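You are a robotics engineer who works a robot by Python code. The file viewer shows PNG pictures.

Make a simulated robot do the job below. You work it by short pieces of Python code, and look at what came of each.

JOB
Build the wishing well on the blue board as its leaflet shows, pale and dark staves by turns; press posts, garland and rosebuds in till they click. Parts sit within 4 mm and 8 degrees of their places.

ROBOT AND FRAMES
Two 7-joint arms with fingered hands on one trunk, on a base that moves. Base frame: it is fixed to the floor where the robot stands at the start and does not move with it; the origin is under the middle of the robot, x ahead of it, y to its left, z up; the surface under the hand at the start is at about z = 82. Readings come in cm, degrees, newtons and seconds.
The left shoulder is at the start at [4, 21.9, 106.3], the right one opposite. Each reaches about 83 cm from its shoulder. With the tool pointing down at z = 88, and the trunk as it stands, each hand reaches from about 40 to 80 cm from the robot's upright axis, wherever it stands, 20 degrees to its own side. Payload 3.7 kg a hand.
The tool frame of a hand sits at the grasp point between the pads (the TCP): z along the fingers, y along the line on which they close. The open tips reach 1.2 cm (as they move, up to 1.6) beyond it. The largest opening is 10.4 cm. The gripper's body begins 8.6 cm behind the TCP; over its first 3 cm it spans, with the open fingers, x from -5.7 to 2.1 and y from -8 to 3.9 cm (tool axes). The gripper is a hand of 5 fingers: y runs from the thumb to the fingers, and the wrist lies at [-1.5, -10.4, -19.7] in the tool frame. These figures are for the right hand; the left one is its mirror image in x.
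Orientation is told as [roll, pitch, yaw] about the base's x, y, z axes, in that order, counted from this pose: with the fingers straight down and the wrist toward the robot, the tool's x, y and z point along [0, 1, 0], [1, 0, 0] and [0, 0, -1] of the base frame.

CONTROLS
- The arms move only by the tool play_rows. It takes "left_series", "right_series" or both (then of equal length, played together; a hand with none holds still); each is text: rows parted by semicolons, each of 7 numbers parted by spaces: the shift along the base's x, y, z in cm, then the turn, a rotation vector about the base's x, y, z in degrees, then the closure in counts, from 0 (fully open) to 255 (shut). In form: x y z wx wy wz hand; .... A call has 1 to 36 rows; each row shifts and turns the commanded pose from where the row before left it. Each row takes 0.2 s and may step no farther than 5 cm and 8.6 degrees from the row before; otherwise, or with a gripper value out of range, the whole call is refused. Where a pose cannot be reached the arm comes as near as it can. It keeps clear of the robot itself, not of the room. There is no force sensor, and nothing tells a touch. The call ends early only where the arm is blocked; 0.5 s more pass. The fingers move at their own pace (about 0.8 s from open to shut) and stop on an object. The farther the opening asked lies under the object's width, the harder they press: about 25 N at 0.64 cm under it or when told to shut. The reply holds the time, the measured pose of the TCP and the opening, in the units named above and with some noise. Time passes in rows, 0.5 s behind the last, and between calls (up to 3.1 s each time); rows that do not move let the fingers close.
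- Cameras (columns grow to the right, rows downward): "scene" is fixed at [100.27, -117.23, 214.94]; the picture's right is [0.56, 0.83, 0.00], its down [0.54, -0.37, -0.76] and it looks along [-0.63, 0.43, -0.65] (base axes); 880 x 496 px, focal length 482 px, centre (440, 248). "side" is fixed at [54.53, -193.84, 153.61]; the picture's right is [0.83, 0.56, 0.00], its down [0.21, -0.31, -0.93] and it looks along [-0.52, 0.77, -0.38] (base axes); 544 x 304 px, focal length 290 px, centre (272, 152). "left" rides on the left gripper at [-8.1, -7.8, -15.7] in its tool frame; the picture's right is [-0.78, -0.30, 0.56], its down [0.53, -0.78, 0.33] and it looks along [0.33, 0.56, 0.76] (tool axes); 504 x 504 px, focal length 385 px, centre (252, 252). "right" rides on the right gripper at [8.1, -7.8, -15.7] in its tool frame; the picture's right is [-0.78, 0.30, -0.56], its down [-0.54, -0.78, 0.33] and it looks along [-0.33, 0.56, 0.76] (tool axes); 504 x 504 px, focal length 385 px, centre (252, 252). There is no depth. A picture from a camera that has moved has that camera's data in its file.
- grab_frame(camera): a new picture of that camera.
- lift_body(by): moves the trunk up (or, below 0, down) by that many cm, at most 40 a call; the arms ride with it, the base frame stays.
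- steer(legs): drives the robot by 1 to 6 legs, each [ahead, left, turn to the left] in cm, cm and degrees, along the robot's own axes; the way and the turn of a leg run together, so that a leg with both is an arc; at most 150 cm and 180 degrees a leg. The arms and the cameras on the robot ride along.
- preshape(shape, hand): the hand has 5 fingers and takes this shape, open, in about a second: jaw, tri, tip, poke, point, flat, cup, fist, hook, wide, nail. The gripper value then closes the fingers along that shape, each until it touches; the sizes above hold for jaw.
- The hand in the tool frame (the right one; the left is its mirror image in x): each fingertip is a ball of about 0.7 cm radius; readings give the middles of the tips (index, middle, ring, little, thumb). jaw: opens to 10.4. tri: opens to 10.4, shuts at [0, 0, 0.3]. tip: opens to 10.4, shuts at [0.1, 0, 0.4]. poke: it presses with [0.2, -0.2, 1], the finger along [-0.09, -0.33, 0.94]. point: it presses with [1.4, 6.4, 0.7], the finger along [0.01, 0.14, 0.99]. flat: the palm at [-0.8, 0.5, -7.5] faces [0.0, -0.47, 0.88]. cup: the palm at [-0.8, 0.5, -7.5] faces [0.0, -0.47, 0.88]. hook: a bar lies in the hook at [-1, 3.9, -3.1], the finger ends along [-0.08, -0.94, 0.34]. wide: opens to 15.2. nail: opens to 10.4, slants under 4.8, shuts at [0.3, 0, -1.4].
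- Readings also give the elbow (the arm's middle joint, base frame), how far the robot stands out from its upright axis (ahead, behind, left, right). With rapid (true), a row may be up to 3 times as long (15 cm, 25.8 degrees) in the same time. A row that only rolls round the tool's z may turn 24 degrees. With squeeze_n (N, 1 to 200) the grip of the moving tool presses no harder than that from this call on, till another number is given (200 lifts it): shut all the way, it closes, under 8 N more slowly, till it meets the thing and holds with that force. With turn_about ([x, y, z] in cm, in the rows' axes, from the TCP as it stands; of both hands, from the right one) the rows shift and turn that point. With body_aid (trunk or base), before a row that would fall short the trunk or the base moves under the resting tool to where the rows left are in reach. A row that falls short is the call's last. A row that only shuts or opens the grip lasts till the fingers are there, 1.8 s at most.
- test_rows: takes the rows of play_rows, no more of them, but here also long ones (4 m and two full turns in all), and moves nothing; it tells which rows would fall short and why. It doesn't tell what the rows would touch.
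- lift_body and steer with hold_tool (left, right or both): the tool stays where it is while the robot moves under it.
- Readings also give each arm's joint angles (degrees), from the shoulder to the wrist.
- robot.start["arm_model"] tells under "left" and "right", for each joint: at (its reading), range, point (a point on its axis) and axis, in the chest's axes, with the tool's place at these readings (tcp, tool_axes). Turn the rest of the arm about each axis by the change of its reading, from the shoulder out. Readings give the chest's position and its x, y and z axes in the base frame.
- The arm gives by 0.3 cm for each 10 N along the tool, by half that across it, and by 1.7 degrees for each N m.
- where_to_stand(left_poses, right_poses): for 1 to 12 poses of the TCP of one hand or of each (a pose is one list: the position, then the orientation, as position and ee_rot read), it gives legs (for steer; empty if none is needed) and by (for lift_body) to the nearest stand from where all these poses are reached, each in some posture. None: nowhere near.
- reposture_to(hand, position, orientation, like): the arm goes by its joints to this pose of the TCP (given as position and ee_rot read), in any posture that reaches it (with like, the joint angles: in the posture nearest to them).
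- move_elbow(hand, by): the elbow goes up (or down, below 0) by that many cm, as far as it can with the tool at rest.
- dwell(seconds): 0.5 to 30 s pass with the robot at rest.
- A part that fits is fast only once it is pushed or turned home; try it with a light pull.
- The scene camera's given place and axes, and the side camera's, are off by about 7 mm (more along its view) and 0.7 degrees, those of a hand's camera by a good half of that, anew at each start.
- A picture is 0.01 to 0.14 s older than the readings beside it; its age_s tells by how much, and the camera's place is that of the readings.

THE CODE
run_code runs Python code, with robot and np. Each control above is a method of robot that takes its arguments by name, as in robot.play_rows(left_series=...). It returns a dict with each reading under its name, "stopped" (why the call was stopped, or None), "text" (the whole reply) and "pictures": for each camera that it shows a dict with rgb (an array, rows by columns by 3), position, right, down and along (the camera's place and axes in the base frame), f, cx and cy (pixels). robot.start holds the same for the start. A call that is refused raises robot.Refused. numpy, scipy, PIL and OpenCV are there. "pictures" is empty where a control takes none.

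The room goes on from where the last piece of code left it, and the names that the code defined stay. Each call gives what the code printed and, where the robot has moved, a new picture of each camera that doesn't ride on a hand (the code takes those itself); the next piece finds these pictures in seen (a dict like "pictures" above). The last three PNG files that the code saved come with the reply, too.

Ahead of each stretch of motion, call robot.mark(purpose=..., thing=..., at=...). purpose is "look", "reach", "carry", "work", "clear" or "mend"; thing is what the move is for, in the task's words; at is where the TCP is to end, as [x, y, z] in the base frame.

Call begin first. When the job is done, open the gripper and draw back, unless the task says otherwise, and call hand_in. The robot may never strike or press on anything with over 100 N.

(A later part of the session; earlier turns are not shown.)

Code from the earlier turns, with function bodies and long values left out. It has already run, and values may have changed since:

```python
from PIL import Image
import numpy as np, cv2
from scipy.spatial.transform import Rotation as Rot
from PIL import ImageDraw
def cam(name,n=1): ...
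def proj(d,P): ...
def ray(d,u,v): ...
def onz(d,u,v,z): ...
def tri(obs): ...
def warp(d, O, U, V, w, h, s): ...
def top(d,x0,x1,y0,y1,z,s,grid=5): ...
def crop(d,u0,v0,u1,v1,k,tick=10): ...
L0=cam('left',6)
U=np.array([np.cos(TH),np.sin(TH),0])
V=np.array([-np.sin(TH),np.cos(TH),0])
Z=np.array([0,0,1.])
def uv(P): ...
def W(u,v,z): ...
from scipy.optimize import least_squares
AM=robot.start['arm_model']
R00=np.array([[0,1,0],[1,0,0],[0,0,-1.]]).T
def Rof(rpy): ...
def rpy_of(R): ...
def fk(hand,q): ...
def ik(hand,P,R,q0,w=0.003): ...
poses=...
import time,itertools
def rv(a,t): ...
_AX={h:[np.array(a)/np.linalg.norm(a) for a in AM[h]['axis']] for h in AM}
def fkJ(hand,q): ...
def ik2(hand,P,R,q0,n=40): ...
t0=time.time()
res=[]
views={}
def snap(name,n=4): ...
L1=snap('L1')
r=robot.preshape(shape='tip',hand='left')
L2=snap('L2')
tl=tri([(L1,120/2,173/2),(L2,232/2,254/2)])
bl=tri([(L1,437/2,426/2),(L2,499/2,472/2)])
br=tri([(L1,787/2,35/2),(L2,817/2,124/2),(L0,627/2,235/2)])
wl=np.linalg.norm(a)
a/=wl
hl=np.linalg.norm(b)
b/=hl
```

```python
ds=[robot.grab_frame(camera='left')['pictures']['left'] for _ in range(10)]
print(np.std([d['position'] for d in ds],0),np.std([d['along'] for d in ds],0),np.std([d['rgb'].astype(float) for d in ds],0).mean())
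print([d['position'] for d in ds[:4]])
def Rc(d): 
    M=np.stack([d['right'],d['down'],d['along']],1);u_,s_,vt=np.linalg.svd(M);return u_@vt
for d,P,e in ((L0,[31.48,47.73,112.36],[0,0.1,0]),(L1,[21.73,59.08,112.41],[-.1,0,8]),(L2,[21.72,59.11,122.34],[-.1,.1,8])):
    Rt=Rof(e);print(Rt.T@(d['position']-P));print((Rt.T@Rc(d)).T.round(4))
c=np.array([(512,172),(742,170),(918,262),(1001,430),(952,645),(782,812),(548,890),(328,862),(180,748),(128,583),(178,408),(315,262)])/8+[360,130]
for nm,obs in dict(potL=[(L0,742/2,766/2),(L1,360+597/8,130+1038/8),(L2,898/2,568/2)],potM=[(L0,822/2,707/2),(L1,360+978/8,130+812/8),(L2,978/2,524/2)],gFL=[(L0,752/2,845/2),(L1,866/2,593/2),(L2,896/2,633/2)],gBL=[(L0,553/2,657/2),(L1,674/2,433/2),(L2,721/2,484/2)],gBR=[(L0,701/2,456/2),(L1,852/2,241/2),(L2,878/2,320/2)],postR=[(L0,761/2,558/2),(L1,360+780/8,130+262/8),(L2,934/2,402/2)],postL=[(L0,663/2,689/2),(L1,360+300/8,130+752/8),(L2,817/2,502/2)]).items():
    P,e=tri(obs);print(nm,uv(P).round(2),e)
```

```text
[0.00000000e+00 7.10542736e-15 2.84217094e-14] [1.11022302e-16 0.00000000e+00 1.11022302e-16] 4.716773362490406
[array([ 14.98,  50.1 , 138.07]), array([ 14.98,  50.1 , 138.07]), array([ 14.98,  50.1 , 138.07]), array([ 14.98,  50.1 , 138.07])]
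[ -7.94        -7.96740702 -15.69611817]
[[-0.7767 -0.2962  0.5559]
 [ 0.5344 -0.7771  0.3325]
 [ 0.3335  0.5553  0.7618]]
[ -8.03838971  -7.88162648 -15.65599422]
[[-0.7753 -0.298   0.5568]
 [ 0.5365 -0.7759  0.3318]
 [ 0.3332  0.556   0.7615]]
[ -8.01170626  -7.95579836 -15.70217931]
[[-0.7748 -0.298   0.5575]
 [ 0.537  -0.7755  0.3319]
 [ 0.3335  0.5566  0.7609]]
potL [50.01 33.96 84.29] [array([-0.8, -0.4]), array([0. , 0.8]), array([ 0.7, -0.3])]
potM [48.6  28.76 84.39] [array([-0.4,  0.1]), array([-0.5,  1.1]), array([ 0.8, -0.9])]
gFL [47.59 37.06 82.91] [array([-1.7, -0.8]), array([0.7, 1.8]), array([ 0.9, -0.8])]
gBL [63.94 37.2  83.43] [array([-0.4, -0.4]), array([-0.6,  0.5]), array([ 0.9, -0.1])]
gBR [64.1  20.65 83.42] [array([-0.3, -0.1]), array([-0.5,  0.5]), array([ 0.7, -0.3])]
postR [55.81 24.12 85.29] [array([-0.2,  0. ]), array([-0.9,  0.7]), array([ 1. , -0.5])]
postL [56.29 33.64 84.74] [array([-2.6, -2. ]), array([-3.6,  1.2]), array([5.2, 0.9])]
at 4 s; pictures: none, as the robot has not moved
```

```python
state={'r':r,'grip':0}
log=[]
def cur():
    r=state['r'];return np.array(r['left_position'],float),Rof(r['left_ee_rot'])
def RY(yw,pitch=0,roll=0):
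    # yaw from the bench axes; pitch about the hand's left axis, roll about its ahead axis
    return Rot.from_euler('z',24+yw,degrees=True).as_matrix()@Rot.from_euler('xy',[roll,pitch],degrees=True).as_matrix()@R00
def show(r):
    P,R=np.array(r['left_position']),Rof(r['left_ee_rot'])
    print('t',r['t'],'stop',r['stopped'],'uvz',uv(P).round(2),'rot',r['left_ee_rot'],'open',r['left_opening'],'elbow',uv(r['left_elbow']).round(0),'q',r['left_joint angles'],'tips',r['left_fingertips'][0],r['left_fingertips'][4])
def play(rows,quiet=False,**kw):
    s='; '.join(' '.join(f'{x:.3f}' for x in row[:6])+f' {int(round(row[6]))}' for row in rows)
    r=robot.play_rows(left_series=s,**kw); state['r']=r; state['grip']=int(round(rows[-1][6])); log.append((rows,{k:v for k,v in r.items() if k!='pictures'}))
    if not quiet: show(r)
    return r
def plan(wps,vmax=3.5,wmax=7.0,blend=3.0,acc=1.2,start=None):
    # wps: (P,R or None,grip or None); rounded corners, eased ends
    P0,R0_=start or cur(); Ps=[P0];Rs=[R0_];Gs=[state['grip']]
    for P,R,g in wps:
        Ps.append(np.array(P,float));Rs.append(Rs[-1] if R is None else R);Gs.append(Gs[-1] if g is None else g)
    X=np.array([np.r_[p,np.degrees(Rot.from_matrix(R@R0_.T).as_rotvec()),g] for p,R,g in zip(Ps,Rs,Gs)])
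    pts=[X[0]]
    for i in range(1,len(X)-1):
        a,b,c=X[i-1],X[i],X[i+1]
        fa=min(.5,blend/max(1e-6,np.linalg.norm((a-b)[:3])));fc=min(.5,blend/max(1e-6,np.linalg.norm((c-b)[:3])))
        p0=b+(a-b)*fa;p2=b+(c-b)*fc
        for t in np.linspace(0,1,12): pts.append((1-t)**2*p0+2*t*(1-t)*b+t*t*p2)
    pts.append(X[-1]);pts=np.array(pts)
    dl=np.maximum(np.linalg.norm(np.diff(pts[:,:3],axis=0),axis=1),np.linalg.norm(np.diff(pts[:,3:6],axis=0),axis=1)*vmax/wmax)+1e-9
    s=np.r_[0,np.cumsum(dl)];L=s[-1]
    n=1
    while True:
        k=np.arange(n);v=np.minimum(vmax,np.minimum((k+.7)*acc,(n-k-.3)*acc*.7))
        if v.sum()>=L: break
        n+=1
    ss=np.r_[0,np.cumsum(v)]/v.sum()*L
    Y=np.stack([np.interp(ss,s,pts[:,j]) for j in range(7)],1)
    rows=[]
    for a,b in zip(Y[:-1],Y[1:]):
        dR=Rot.from_rotvec(np.radians(b[3:6]))*Rot.from_rotvec(np.radians(a[3:6])).inv()
        rows.append(np.r_[b[:3]-a[:3],np.degrees(dR.as_rotvec()),b[6]])
    return rows
def test(rows):
    s='; '.join(' '.join(f'{x:.3f}' for x in row[:6])+f' {int(round(row[6]))}' for row in rows)
    return robot.test_rows(left_series=s)['text']
def go(wps,kw={},**k):
    rows=plan(wps,**k);t=test(rows)
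    if not t.startswith('every row'): print(t); raise RuntimeError('reach')
    return play(rows,**kw)
for obs in ([(L1,200+868/5.5,230+400/5.5),(L2,770/2,644/2)],[(L1,200+820/5.5,230+450/5.5),(L2,755/2,660/2)]): 
    P,e=tri(obs);print(uv(P),e)
robot.mark(purpose='reach',thing='first pale stave',at=W(48.5,44.5,95).tolist())
go([(W(48.5,44.5,95),RY(0),180)])
L3=snap('L3',6);crop(L3,0,0,504,504,2,50).save('a.png')
```

```text
[50.32904933 42.86350965 90.0470977 ] [array([-0.7,  0.9]), array([ 0.6, -0.7])]
[50.24754702 44.17840062 90.1382709 ] [array([-0.7,  1.1]), array([ 0.6, -0.9])]
t 7.9 stop None uvz [48.48 44.4  95.08] rot [0.0, 0.1, 23.9] open 2.94 elbow [ 13.  59. 122.] q [51.2, 109.3, -63.2, 122.8, 68.0, -45.5, 45.6] tips [-0.07, 2.2, 0.34] [-0.01, -2.34, 0.31]
at 8 s; pictures: scene, side, a.png
```

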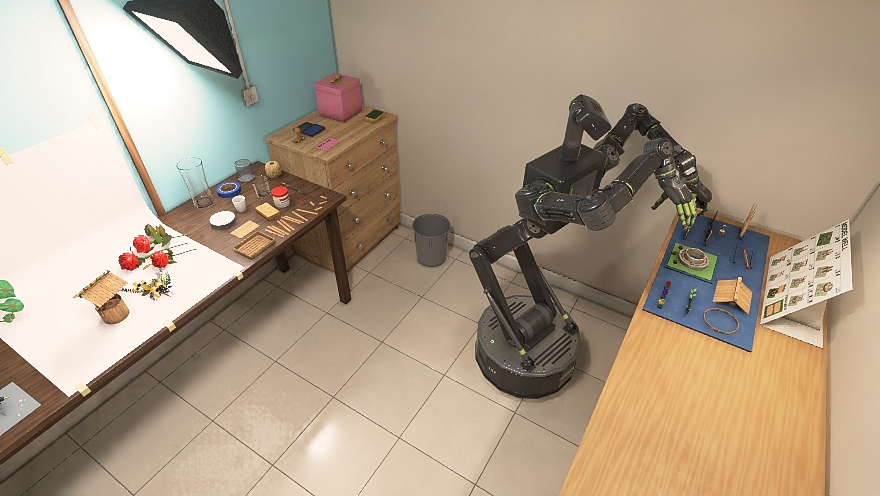

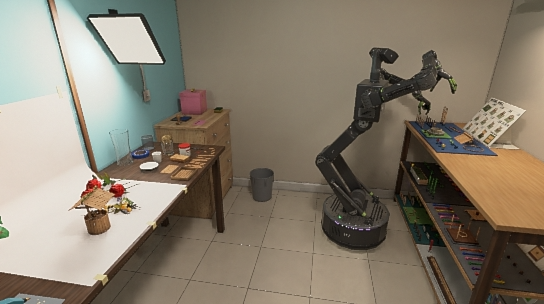

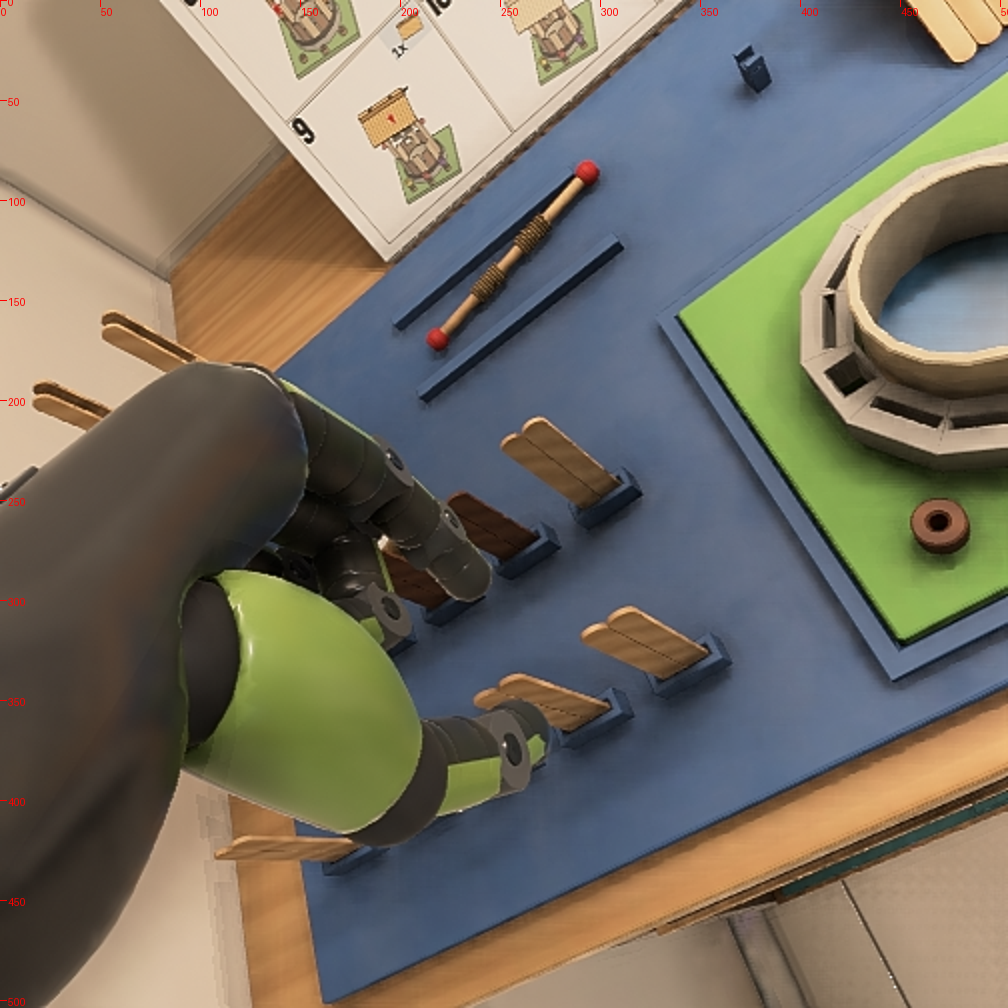

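```python
from scipy.ndimage import map_coordinates,gaussian_filter
PAR=dict(he=np.zeros(6),ring=np.array([56.05,28.9,0.,85.2,5.75]),slot=np.array([4.75,2.25,0.5]),hole=np.array([4.75,1.2,1.2]),plate=np.array([55.9,28.9,0,83.3,8.2]),cyl=np.array([87.9,3.9,3.5]))
VP={}   # per-view pose corrections
def corr(d,he=None,vp=None):
    he=PAR['he'] if he is None else he
    R=Rc(d); p=d['position']+R@he[:3]; R=R@Rot.from_rotvec(np.radians(he[3:])).as_matrix()
    if vp is not None:
        dR=Rot.from_rotvec(np.radians(vp[3:])).as_matrix(); c=p+R@np.array([-0.0,3.9,19.0])
        p=c+dR@(p-c)+vp[:3]; R=dR@R
    o=dict(d);o.update(position=p,right=R[:,0],down=R[:,1],along=R[:,2]);return o
def CV(n): return corr(views[n],None,VP.get(n))
def dirs(a): a=np.radians(a);return np.cos(a)*U+np.sin(a)*V,-np.sin(a)*U+np.cos(a)*V
def rect(c,e1,e2,h1,h2):
    q=[c+h1*e1-h2*e2,c+h1*e1+h2*e2,c-h1*e1+h2*e2,c-h1*e1-h2*e2];return [(q[i],q[(i+1)%4]) for i in range(4)]
def well_segs(p):
    u,v,th,z,ap=p['ring'];C=W(u,v,z);S={}
    for k in range(12):
        e,t=dirs(th+30*k);h=ap*np.tan(np.pi/12)
        S['out',k]=(C+ap*e-h*t,C+ap*e+h*t)
        if k in (3,9): rr=rect(C+p['hole'][0]*e,e,t,p['hole'][1]/2,p['hole'][2]/2)
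        else: rr=rect(C+p['slot'][0]*e,e,t,p['slot'][2]/2,p['slot'][1]/2)
        for j,s in enumerate(rr): S['slot',k,j]=s
    e,t=dirs(p['plate'][2])
    for j,s in enumerate(rect(W(*p['plate'][[0,1,3]]),e,t,p['plate'][4],p['plate'][4])): S['plate',j]=s
    for k in range(24):
        for j in (1,2):
            S['cyl',k,j]=tuple(W(u,v,p['cyl'][0])+p['cyl'][j]*dirs(15*k+x)[0] for x in (-4,4))
    return S
def draw(d,segs,box,k,pts=None,col='red'):
    im=crop(d,*box,k);dr=ImageDraw.Draw(im)
    for A,B in segs:
        q=(proj(d,np.array([A,B]))-box[:2])*k;dr.line([tuple(q[0]),tuple(q[1])],fill=col)
    if pts is not None:
        for q in pts:
            q=(np.array(q)-box[:2])*k;dr.ellipse([q[0]-1.5,q[1]-1.5,q[0]+1.5,q[1]+1.5],fill='cyan')
    return im
def boxof(d,P,m=8):
    q=proj(d,np.array(P).reshape(-1,3));a=np.clip(q.min(0)-m,0,503).astype(int);b=np.clip(q.max(0)+m,1,504).astype(int);return (a[0],a[1],b[0],b[1])
def sheet(ims,cols=2):
    w=max(i.size[0] for i in ims);h=max(i.size[1] for i in ims);o=Image.new('RGB',(w*cols,h*(-(-len(ims)//cols))))
    for n,i in enumerate(ims): o.paste(i,(n%cols*w,n//cols*h))
    return o
# point fit first
def blob(d,u,v,rad,fn):
    a=d['rgb'].astype(float);yy,xx=np.mgrid[:504,:504]+.5;m=((xx-u)**2+(yy-v)**2<rad**2)&fn(a)
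    return xx[m].mean(),yy[m].mean()
red=lambda a:(a[...,0]>1.8*a[...,1])&(a[...,0]>70)&(a[...,0]>1.5*a[...,2])&(a[...,1]<a[...,2]*1.35+5)
PTS=dict(ballR={'L0':(229,280),'L1':(290,174),'L2':(317,203),'L3':(294,86)},ballL={'L1':(249.5,239),'L2':(281.5,260),'L3':(218.5,169.5)})
for k in PTS:
    for n in PTS[k]: PTS[k][n]=blob(views[n],*PTS[k][n],8,red)
print(PTS)
S=well_segs(PAR)
ims=[]
for n in ('L0','L1','L2','L3'):
    d=CV(n);b=boxof(d,[S['out',k] for k in range(12)],25);ims.append(draw(d,S.values(),b,700/max(b[2]-b[0],b[3]-b[1])))
sheet(ims).save('a.png')
```

```text
{'ballR': {'L0': (np.float64(229.9102564102564), np.float64(280.3205128205128)), 'L1': (np.float64(289.6621621621622), np.float64(174.3918918918919)), 'L2': (np.float64(316.8333333333333), np.float64(202.5)), 'L3': (np.float64(293.7352941176471), np.float64(85.52352941176471))}, 'ballL': {'L1': (np.float64(249.6951219512195), np.float64(238.91463414634146)), 'L2': (np.float64(281.3181818181818), np.float64(259.8030303030303)), 'L3': (np.float64(218.43421052631578), np.float64(169.28947368421052))}}
at 8 s; pictures: a.png
```

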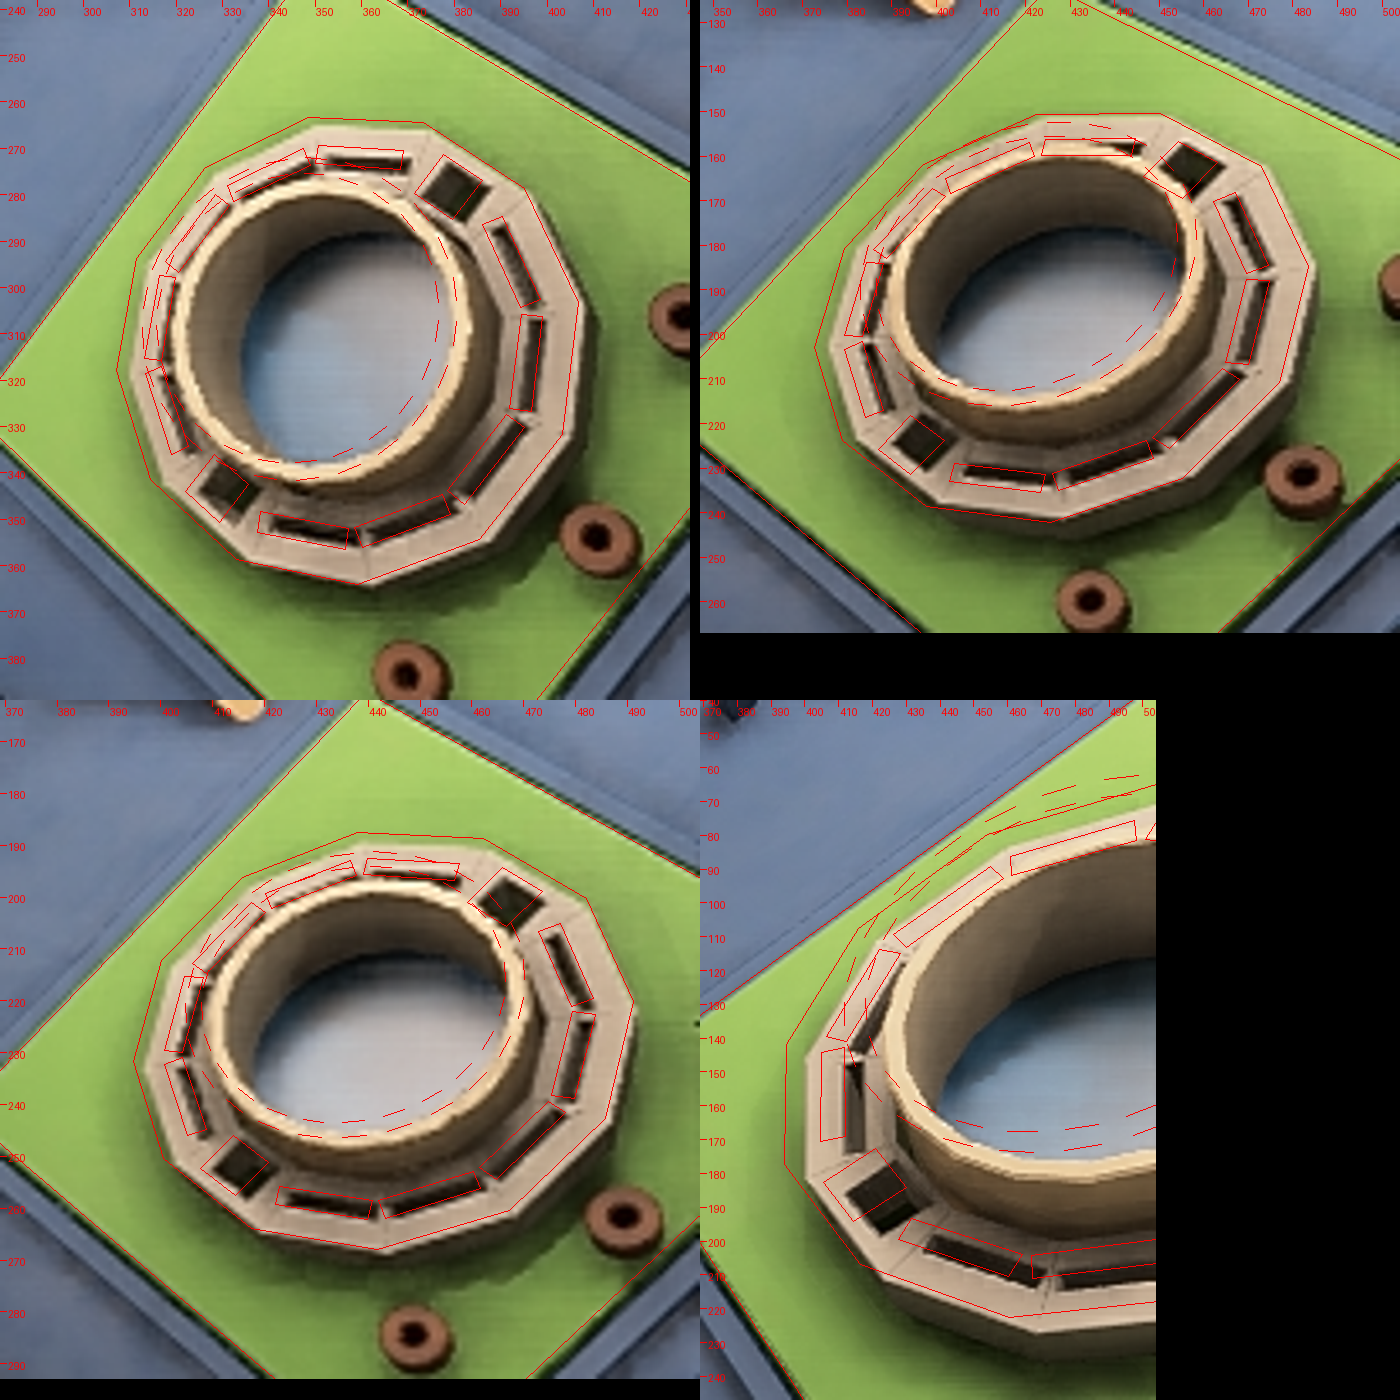

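```python
h=lambda *a:tuple(x/2 for x in a)
PTS.update(potL={'L0':(370.8,383.8),'L1':(434.6,259.8),'L2':(448.8,284.3),'L3':h(940,521)},potM={'L0':(411,353.9),'L1':(482.2,231.5),'L2':(488.7,262)},potR={'L0':(430.3,306)},
 gFL={'L0':h(752,845),'L1':h(866,593),'L2':h(896,633),'L3':h(903,640)},gBL={'L0':h(553,657),'L1':h(674,433),'L2':h(721,484),'L3':h(678,316)},gBR={'L0':h(701,456),'L1':h(852,241),'L2':h(878,320)},
 lbl={'L1':h(437,426),'L2':h(499,472),'L3':h(388,262)},lbr={'L1':h(787,35),'L2':h(817,124),'L0':h(627,235)},bFL={'L3':h(326,1002),'L1':h(556,956),'L2':h(627,938)})
del PTS['potR']
PW={k:(2.5 if k.startswith('ball') else 1.5 if k.startswith('pot') else 0.7) for k in PTS}
EDG={}  # view -> list of (key, u, v, weight)
def inside_cyl(d,P,p,marg=0.12):
    # is P hidden by the inner tube?
    C=W(p['ring'][0],p['ring'][1],0);c=d['position'];t=np.linspace(0,1,12)[:,None]
    Q=P+(c-P)*t*(p['cyl'][0]+marg-P[2])/(c[2]-P[2]);return (np.linalg.norm((Q-C)[:,:2],axis=1)<p['cyl'][1]+marg).any()
def find_edge(img,q,n,rng,fn,pol,tang=None):
    s=np.arange(-rng-1,rng+1.01,0.25);pr=0
    for o in (-.7,0,.7):
        pts=q+s[:,None]*n+o*np.array([-n[1],n[0]])-0.5
        pr=pr+map_coordinates(img,[pts[:,1],pts[:,0]],order=1,mode='nearest')/3
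    g=pr[4:]-pr[:-4];g=np.abs(g) if pol==0 else g*pol;sc=s[2:-2];i=np.argmax(g[2:-2])+2
    if g[i]<max(g[i-1],g[i+1]): return None
    lo,hi=max(0,i-4),min(len(g),i+5);w=np.clip(g[lo:hi]-0.4*g[i],0,None)
    if w.sum()<=0: return None
    return q+n*(w@sc[lo:hi]/w.sum()),g[i]
def chans(d):
    a=d['rgb'].astype(float);l=(a/255)**2.2
    return dict(lum=(l@[.3,.59,.11])**(1/1.5)*255,grn=a[...,1]-.5*(a[...,0]+a[...,2]),rb=a[...,0]-a[...,2],rg=a[...,0]-a[...,1]+0.3*a[...,2],red=a[...,0])
HANDPOLY=[(0,225),(60,185),(95,176),(140,178),(205,218),(250,275),(290,370),(305,470),(280,475),(170,435),(85,400),(30,504),(0,504)]
from matplotlib.path import Path as MP
def hidden(q,extra=[]): return MP(HANDPOLY).contains_point(q) or any(MP(e).contains_point(q) for e in extra) or q.min()<4 or q.max()>500
OCC={}
def meas_well(n,rng=2.0,skip=()):
    d=CV(n);ch=chans(d);S=well_segs(PAR);out=[];C=W(*PAR['ring'][[0,1,3]])
    for key,(A,B) in S.items():
        if key[0]=='slot' and key[1] in skip: continue
        qa,qb=proj(d,np.array([A,B]));L=np.linalg.norm(qb-qa);t=(qb-qa)/L;nn=np.array([-t[1],t[0]])
        dv=(B-A)/np.linalg.norm(B-A);outw=np.cross(dv,Z)
        if (proj(d,A+outw*.1)-qa)@nn<0: nn=-nn
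        m=max(1,int((L-4)/(6 if key[0]=='plate' else 2.5)))
        for f in (np.arange(m)+.5)/m:
            f=.5+(f-.5)*max(0,L-4)/L;P=A+(B-A)*f;q=proj(d,P)
            if hidden(q,OCC.get(n,[])): continue
            if key[0]!='cyl' and inside_cyl(d,P,PAR): continue
            facing=(d['position']-P)@outw>0
            if key[0]=='out': img,pol,th,w=(ch['lum'],-1,15,1) if facing else (ch['rg'],-1,12,.5)
            elif key[0]=='slot': img,pol,th,w=ch['lum'],1,20,1
            elif key[0]=='plate': img,pol,th,w=ch['lum'],-1,20,.7
            else:
                if facing!=(key[2]==1): continue
                img,pol,th,w=ch['lum'],(-1 if key[2]==1 else 1),20,.5
            e=find_edge(img,q,nn,rng,None,pol)
            if e and e[1]>th: out.append((key,e[0][0],e[0][1],w))
    EDG[n]=out
PRI=dict(he=[.4,.4,.4,.4,.4,.4])
def ba(names,free,segfn=None,EDG_=None,usepts=True,vps=(.035,.05),fixvp=False,verbose=True):
    segfn=segfn or well_segs;E=EDG if EDG_ is None else EDG_
    pk=[k for k in PTS if usepts and sum(n in PTS[k] for n in names)>=2]
    P0=[tri([(CV(n),*PTS[k][n]) for n in names if n in PTS[k]])[0] for k in pk]
    vn=[] if fixvp else names
    x0=np.concatenate([PAR[k] for k in free]+[VP.get(n,np.zeros(6)) for n in vn]+P0)
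    base={k:PAR[k].copy() for k in free}
    def unpack(x):
        p=dict(PAR);i=0
        for k in free: p[k]=x[i:i+len(PAR[k])];i+=len(PAR[k])
        vp={n:VP.get(n) for n in names}
        for n in vn: vp[n]=x[i:i+6];i+=6
        return p,vp,x[i:].reshape(-1,3)
    keys={n:[e[0] for e in E.get(n,[])] for n in names};obs={n:np.array([e[1:] for e in E.get(n,[])]) for n in names}
    def res(x,split=False):
        p,vp,Pp=unpack(x);S=segfn(p);ks=list(S);ix={k:i for i,k in enumerate(ks)};SA=np.array([S[k] for k in ks]);out=[];sp={}
        for n in names:
            d=corr(views[n],p['he'],vp[n]);rr=[]
            if keys[n]:
                q=proj(d,SA[[ix[k] for k in keys[n]]]);t=q[:,1]-q[:,0];t/=np.linalg.norm(t,axis=1)[:,None];o=obs[n][:,:2]-q[:,0]
                e=t[:,0]*o[:,1]-t[:,1]*o[:,0];sp[n]=e;e=np.sign(e)*np.sqrt(np.log1p((e/.5)**2))*.5
                rr.append(e*obs[n][:,2]/.6)
            for k,P in zip(pk,Pp):
                if n in PTS[k]: e=proj(d,P)-PTS[k][n];rr.append(e*PW.get(k,1));sp[n,k]=e
            if n in vn: rr.append(vp[n]/np.repeat(vps,3))
            out+=rr
        for k in free: out.append((p[k]-0)/PRI[k] if k=='he' else (p[k]-base[k])/PRI.get(k,3.))
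        return sp if split else np.concatenate(out)
    s=least_squares(res,x0,x_scale='jac',max_nfev=25)
    p,vp,Pp=unpack(s.x);sd=np.sqrt(np.diag(np.linalg.inv(s.jac.T@s.jac)));i=0
    for k in free:
        PAR[k]=p[k].copy()
        if verbose: print(k,p[k].round(3),'+-',sd[i:i+len(p[k])].round(3))
        i+=len(p[k])
    for n in vn: VP[n]=vp[n].copy()
    if verbose:
        sp=res(s.x,True)
        for n in names: print(n,(VP[n].round(3) if n in VP else None),len(keys[n]),np.median(np.abs(sp[n])).round(2) if n in sp else '',{k[1]:sp[k].round(1).tolist() for k in sp if isinstance(k,tuple) and k[0]==n and np.abs(sp[k]).max()>.7})
        if pk: print({k:uv(P).round(2).tolist() for k,P in zip(pk,Pp)})
    return dict(zip(pk,Pp))
PTS['postL']={'L0':(331.3,344.3),'L1':(397.5,224),'L2':(413,253.3),'L3':h(849,376)};PTS['postR']={'L0':(380.3,279),'L1':(457.5,162.7),'L2':(466.7,200.8)}
NS=['L0','L1','L2','L3']
Q=ba(NS,['he'])
```

```text
Traceback (most recent call last):
  File "code12", line 27, in <module>
    from matplotlib.path import Path as MP
ModuleNotFoundError: No module named 'matplotlib'
at 8 s; pictures: none, as the robot has not moved
```

```python
def inpoly(poly,q): return cv2.pointPolygonTest(np.array(poly,np.float32),(float(q[0]),float(q[1])),False)>=0
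def hidden(q,extra=[]): return inpoly(HANDPOLY,q) or any(inpoly(e,q) for e in extra) or q.min()<4 or q.max()>500
OCC={}
def meas_well(n,rng=2.0,skip=()):
    d=CV(n);ch=chans(d);S=well_segs(PAR);out=[];C=W(*PAR['ring'][[0,1,3]])
    for key,(A,B) in S.items():
        if key[0]=='slot' and key[1] in skip: continue
        qa,qb=proj(d,np.array([A,B]));L=np.linalg.norm(qb-qa);t=(qb-qa)/L;nn=np.array([-t[1],t[0]])
        dv=(B-A)/np.linalg.norm(B-A);outw=np.cross(dv,Z)
        if (proj(d,A+outw*.1)-qa)@nn<0: nn=-nn
        m=max(1,int((L-4)/(6 if key[0]=='plate' else 2.5)))
        for f in (np.arange(m)+.5)/m:
            f=.5+(f-.5)*max(0,L-4)/L;P=A+(B-A)*f;q=proj(d,P)
            if hidden(q,OCC.get(n,[])): continue
            if key[0]!='cyl' and inside_cyl(d,P,PAR): continue
            facing=(d['position']-P)@outw>0
            if key[0]=='out': img,pol,th,w=(ch['lum'],-1,15,1) if facing else (ch['rg'],-1,12,.5)
            elif key[0]=='slot': img,pol,th,w=ch['lum'],1,20,1
            elif key[0]=='plate': img,pol,th,w=ch['lum'],-1,20,.7
            else:
                if facing!=(key[2]==1): continue
                img,pol,th,w=ch['lum'],(-1 if key[2]==1 else 1),20,.5
            e=find_edge(img,q,nn,rng,None,pol)
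            if e and e[1]>th: out.append((key,e[0][0],e[0][1],w))
    EDG[n]=out
PRI=dict(he=[.4,.4,.4,.4,.4,.4])
def ba(names,free,segfn=None,EDG_=None,usepts=True,vps=(.035,.05),fixvp=False,verbose=True):
    segfn=segfn or well_segs;E=EDG if EDG_ is None else EDG_
    pk=[k for k in PTS if usepts and sum(n in PTS[k] for n in names)>=2]
    P0=[tri([(CV(n),*PTS[k][n]) for n in names if n in PTS[k]])[0] for k in pk]
    vn=[] if fixvp else names
    x0=np.concatenate([PAR[k] for k in free]+[VP.get(n,np.zeros(6)) for n in vn]+P0)
    base={k:PAR[k].copy() for k in free}
    def unpack(x):
        p=dict(PAR);i=0
        for k in free: p[k]=x[i:i+len(PAR[k])];i+=len(PAR[k])
        vp={n:VP.get(n) for n in names}
        for n in vn: vp[n]=x[i:i+6];i+=6
        return p,vp,x[i:].reshape(-1,3)
    keys={n:[e[0] for e in E.get(n,[])] for n in names};obs={n:np.array([e[1:] for e in E.get(n,[])]) for n in names}
    cache={}
    def res(x,split=False):
        p,vp,Pp=unpack(x);hk=b''.join(p[k].tobytes() for k in free if k!='he')
        if hk not in cache:
            S=segfn(p);ks=list(S);ix={k:i for i,k in enumerate(ks)};SA=np.array([S[k] for k in ks]);cache[hk]={n:SA[[ix[k] for k in keys[n]]] for n in names if keys[n]}
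        out=[];sp={}
        for n in names:
            d=corr(views[n],p['he'],vp[n]);rr=[]
            if keys[n]:
                q=proj(d,cache[hk][n]);t=q[:,1]-q[:,0];t/=np.linalg.norm(t,axis=1)[:,None];o=obs[n][:,:2]-q[:,0]
                e=t[:,0]*o[:,1]-t[:,1]*o[:,0];sp[n]=e;e=np.sign(e)*np.sqrt(np.log1p((e/.5)**2))*.5
                rr.append(e*obs[n][:,2]/.6)
            for k,P in zip(pk,Pp):
                if n in PTS[k]: e=proj(d,P)-PTS[k][n];rr.append(e*PW.get(k,1));sp[n,k]=e
            if n in vn: rr.append(vp[n]/np.repeat(vps,3))
            out+=rr
        for k in free: out.append((p[k]-0)/PRI[k] if k=='he' else (p[k]-base[k])/PRI.get(k,3.))
        return sp if split else np.concatenate(out)
    def jac(x):
        f0=res(x);return np.stack([(res(x+1e-4*e)-f0)/1e-4 for e in np.eye(len(x))],1)
    s=least_squares(res,x0,jac=jac,method='lm',max_nfev=20)
    p,vp,Pp=unpack(s.x);sd=np.sqrt(np.diag(np.linalg.inv(s.jac.T@s.jac)));i=0
    for k in free:
        PAR[k]=p[k].copy()
        if verbose: print(k,p[k].round(3),'+-',sd[i:i+len(p[k])].round(3))
        i+=len(p[k])
    for n in vn: VP[n]=vp[n].copy()
    if verbose:
        sp=res(s.x,True)
        for n in names: print(n,(VP[n].round(3) if n in VP else None),len(keys[n]),np.median(np.abs(sp[n])).round(2) if n in sp else '',{k[1]:sp[k].round(1).tolist() for k in sp if isinstance(k,tuple) and k[0]==n and np.abs(sp[k]).max()>.7})
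        if pk: print({k:uv(P).round(2).tolist() for k,P in zip(pk,Pp)})
    return dict(zip(pk,Pp))
PTS['postL']={'L0':(331.3,344.3),'L1':(397.5,224),'L2':(413,253.3),'L3':h(849,376)};PTS['postR']={'L0':(380.3,279),'L1':(457.5,162.7),'L2':(466.7,200.8)}
NS=['L0','L1','L2','L3']
Q=ba(NS,['he'])
```

```text
he [ 0.194  0.031 -0.163 -0.006  0.707  0.138] +- [0.322 0.292 0.351 0.238 0.199 0.227]
L0 [ 0.006  0.008  0.009  0.015 -0.013 -0.   ] 0  {'gFL': [-0.8, -0.7]}
L1 [-0.029  0.02  -0.009  0.017  0.033  0.022] 0  {'gFL': [1.4, 0.6], 'lbl': [-0.6, 1.9], 'postL': [-0.8, 0.8]}
L2 [ 0.014 -0.03  -0.001 -0.041 -0.015 -0.007] 0  {'gFL': [0.2, -1.1], 'lbr': [-0.3, 1.0], 'postL': [2.2, -0.6]}
L3 [ 0.008  0.002  0.001  0.001 -0.002 -0.02 ] 0  {'lbl': [0.5, -1.3], 'postL': [-0.8, -0.1]}
{'ballR': [74.29, 36.32, 83.76], 'ballL': [71.5, 47.57, 83.86], 'potL': [49.1, 33.56, 84.84], 'potM': [47.74, 28.39, 84.87], 'gFL': [46.77, 36.52, 83.37], 'gBL': [62.91, 36.63, 83.76], 'gBR': [63.0, 20.26, 83.76], 'lbl': [81.45, 49.15, 82.68], 'lbr': [80.98, 8.05, 82.67], 'bFL': [44.43, 63.98, 82.95], 'postL': [55.01, 33.05, 85.27], 'postR': [54.86, 23.75, 85.7]}
at 8 s; pictures: none, as the robot has not moved
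```

```python
del PTS['postL'],PTS['postR']
PAR['ring']=np.array([54.93,28.4,-0.4,85.6,5.65]);PAR['plate']=np.array([54.85,28.42,0,83.7,8.15]);PAR['slot']=np.array([4.7,2.25,.45]);PAR['hole']=np.array([4.7,1.15,1.15]);PAR['cyl']=np.array([87.8,3.8,3.45])
FREE=['he','ring','slot','hole','plate','cyl']
for rng in (2.5,1.5,1.2):
    for n in NS: meas_well(n,rng)
    Q=ba(NS,FREE,verbose=rng<1.3)
def wellsheet(ns,f='a.png',pts=True):
    S=well_segs(PAR);ims=[]
    for n in ns:
        d=CV(n);b=boxof(d,[S['out',k] for k in range(12)],15);ims.append(draw(d,S.values(),b,700/max(b[2]-b[0],b[3]-b[1]),[e[1:3] for e in EDG.get(n,[])] if pts else None))
    sheet(ims).save(f)
wellsheet(NS)
```

```text
he [ 0.376 -0.004 -0.202 -0.081  0.606  0.007] +- [0.274 0.204 0.319 0.165 0.109 0.177]
ring [54.767 28.352  0.266 85.627  5.562] +- [0.185 0.218 0.239 0.405 0.015]
slot [4.574 2.192 0.418] +- [0.013 0.021 0.008]
hole [4.578 1.166 1.324] +- [0.022 0.039 0.023]
plate [54.756 28.348  0.31  83.96   8.098] +- [0.184 0.219 0.23  0.409 0.024]
cyl [87.588  3.63   3.25 ] +- [0.41  0.033 0.038]
L0 [-0.007  0.014  0.026  0.029 -0.014 -0.006] 325 0.08 {'gFL': [-1.2, -1.1]}
L1 [-0.04   0.013 -0.003  0.005  0.035  0.01 ] 291 0.06 {'gFL': [1.4, 0.3], 'lbl': [-0.6, 1.8]}
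L2 [ 0.039 -0.03  -0.009 -0.043 -0.03   0.007] 262 0.08 {'gFL': [0.6, -1.0], 'lbr': [-0.1, 1.0]}
L3 [ 0.009  0.004 -0.013 -0.002  0.009 -0.012] 274 0.09 {'gFL': [-0.7, 0.9], 'lbl': [0.5, -1.2]}
{'ballR': [74.21, 36.29, 83.76], 'ballL': [71.52, 47.55, 83.73], 'potL': [49.0, 33.46, 84.96], 'potM': [47.67, 28.31, 84.91], 'gFL': [46.69, 36.4, 83.46], 'gBL': [62.8, 36.56, 83.8], 'gBR': [62.98, 20.22, 83.75], 'lbl': [81.48, 49.16, 82.56], 'lbr': [81.04, 8.03, 82.61], 'bFL': [44.32, 63.9, 82.82]}
at 8 s; pictures: a.png
```

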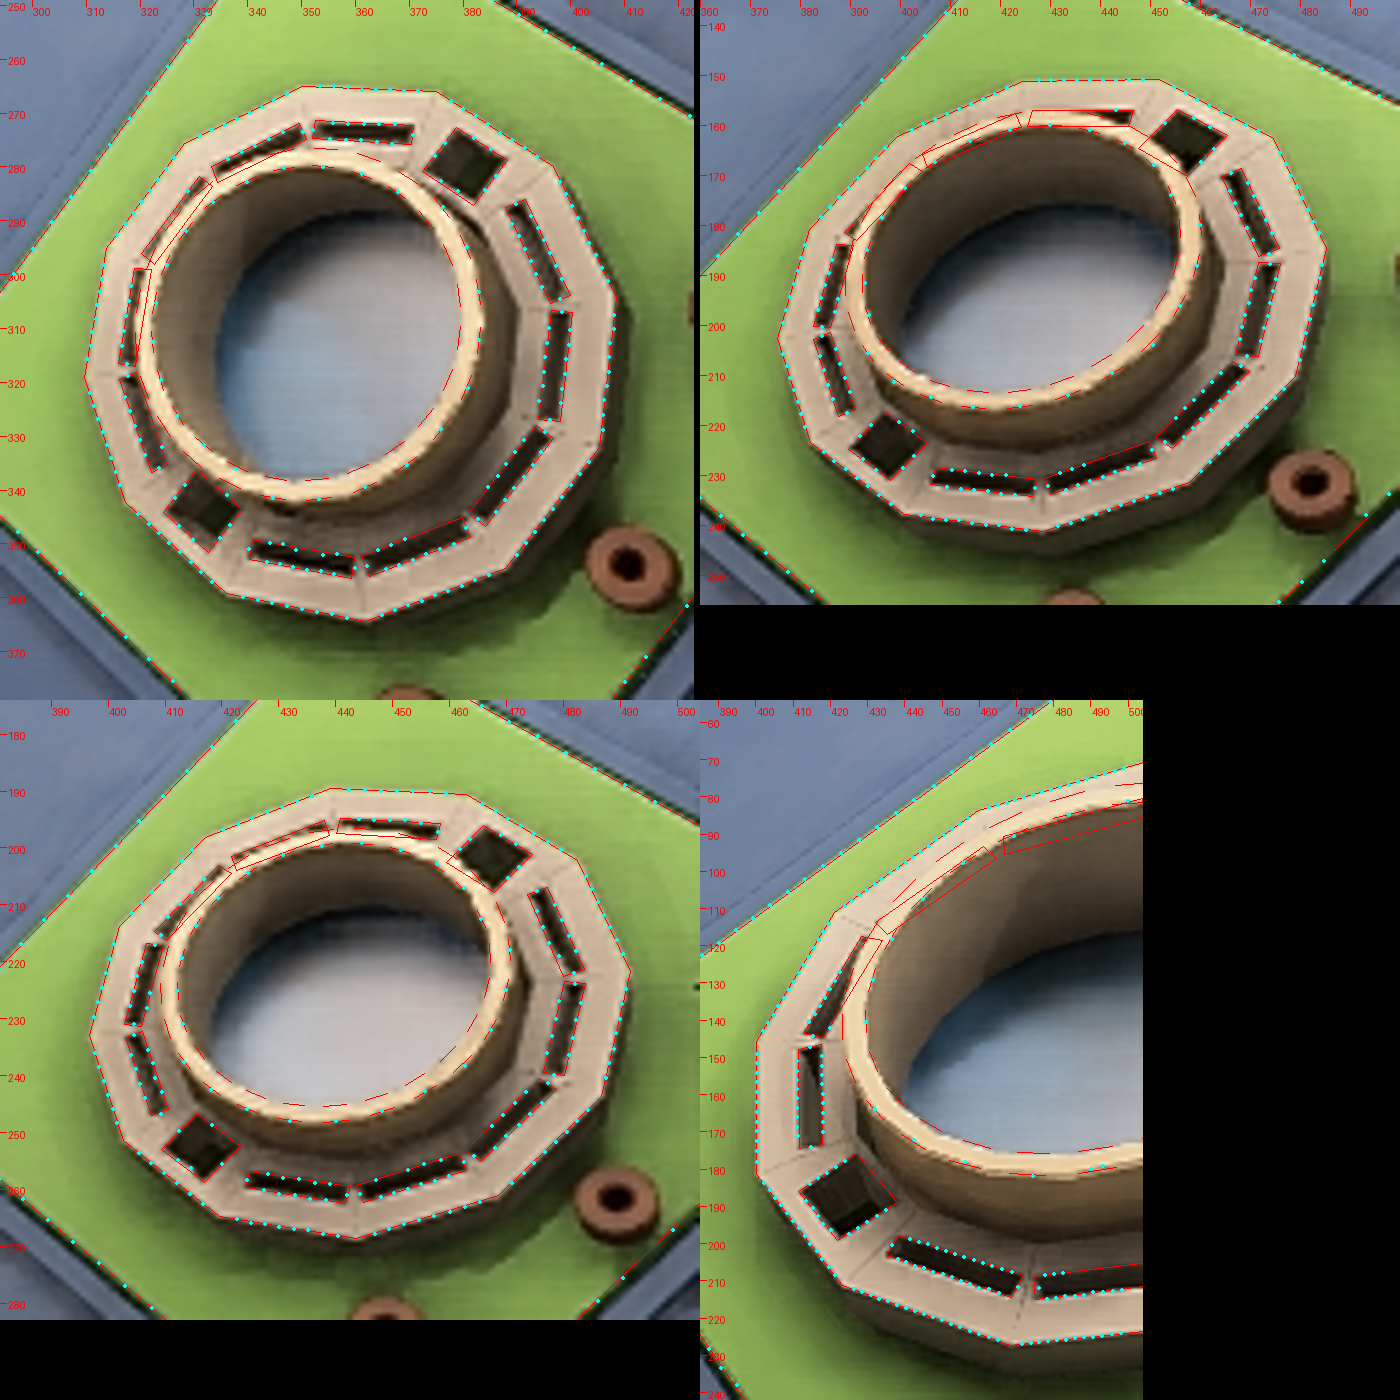

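```python
d=L3;Pt,Rt=cur();print(Rt.T@(d['position']-Pt));print((Rt.T@Rc(d)).T.round(4))
M0p=np.array([-8.0,-7.93,-15.69]);M0R=np.array([[-0.7755,-0.2974,0.5568],[0.536,-0.7762,0.3321],[0.3334,0.556,0.7614]]).T
u_,s_,vt=np.linalg.svd(M0R);M0R=u_@vt
def toolpose(n):
    d=corr(views[n],np.zeros(6),VP.get(n));R=Rc(d)@M0R.T;return d['position']-R@M0p,R
def circ(d,P,r):
    a=P-d['position'];a/=np.linalg.norm(a);e1=np.cross(a,Z);e1/=np.linalg.norm(e1);e2=np.cross(a,e1)
    q=[P+r*(np.cos(t)*e1+np.sin(t)*e2) for t in np.linspace(0,2*np.pi,25)];return list(zip(q[:-1],q[1:]))
ims=[]
for n,tips in (('L3',[[-0.07,2.2,0.34],[-0.01,-2.34,0.31]]),('L2',[[0.03,5.6,0.38],[0.08,-5.87,0.19]])):
    P,R=toolpose(n);d=CV(n)
    for t in tips:
        c=P+R@t;q=proj(d,c).astype(int);ims.append(draw(d,circ(d,c,.74),(q[0]-40,q[1]-35,q[0]+30,q[1]+35),8))
sheet(ims).save('a.png')
crop(L3,225,195,375,385,7).save('b.png')
crop(L3,175,70,325,210,7).save('c.png')
```

```text
[ -8.16080385  -7.89885725 -15.83623802]
[[-0.7756 -0.2955  0.5577]
 [ 0.5351 -0.7765  0.3327]
 [ 0.3348  0.5565  0.7604]]
at 8 s; pictures: a.png, b.png, c.png
```

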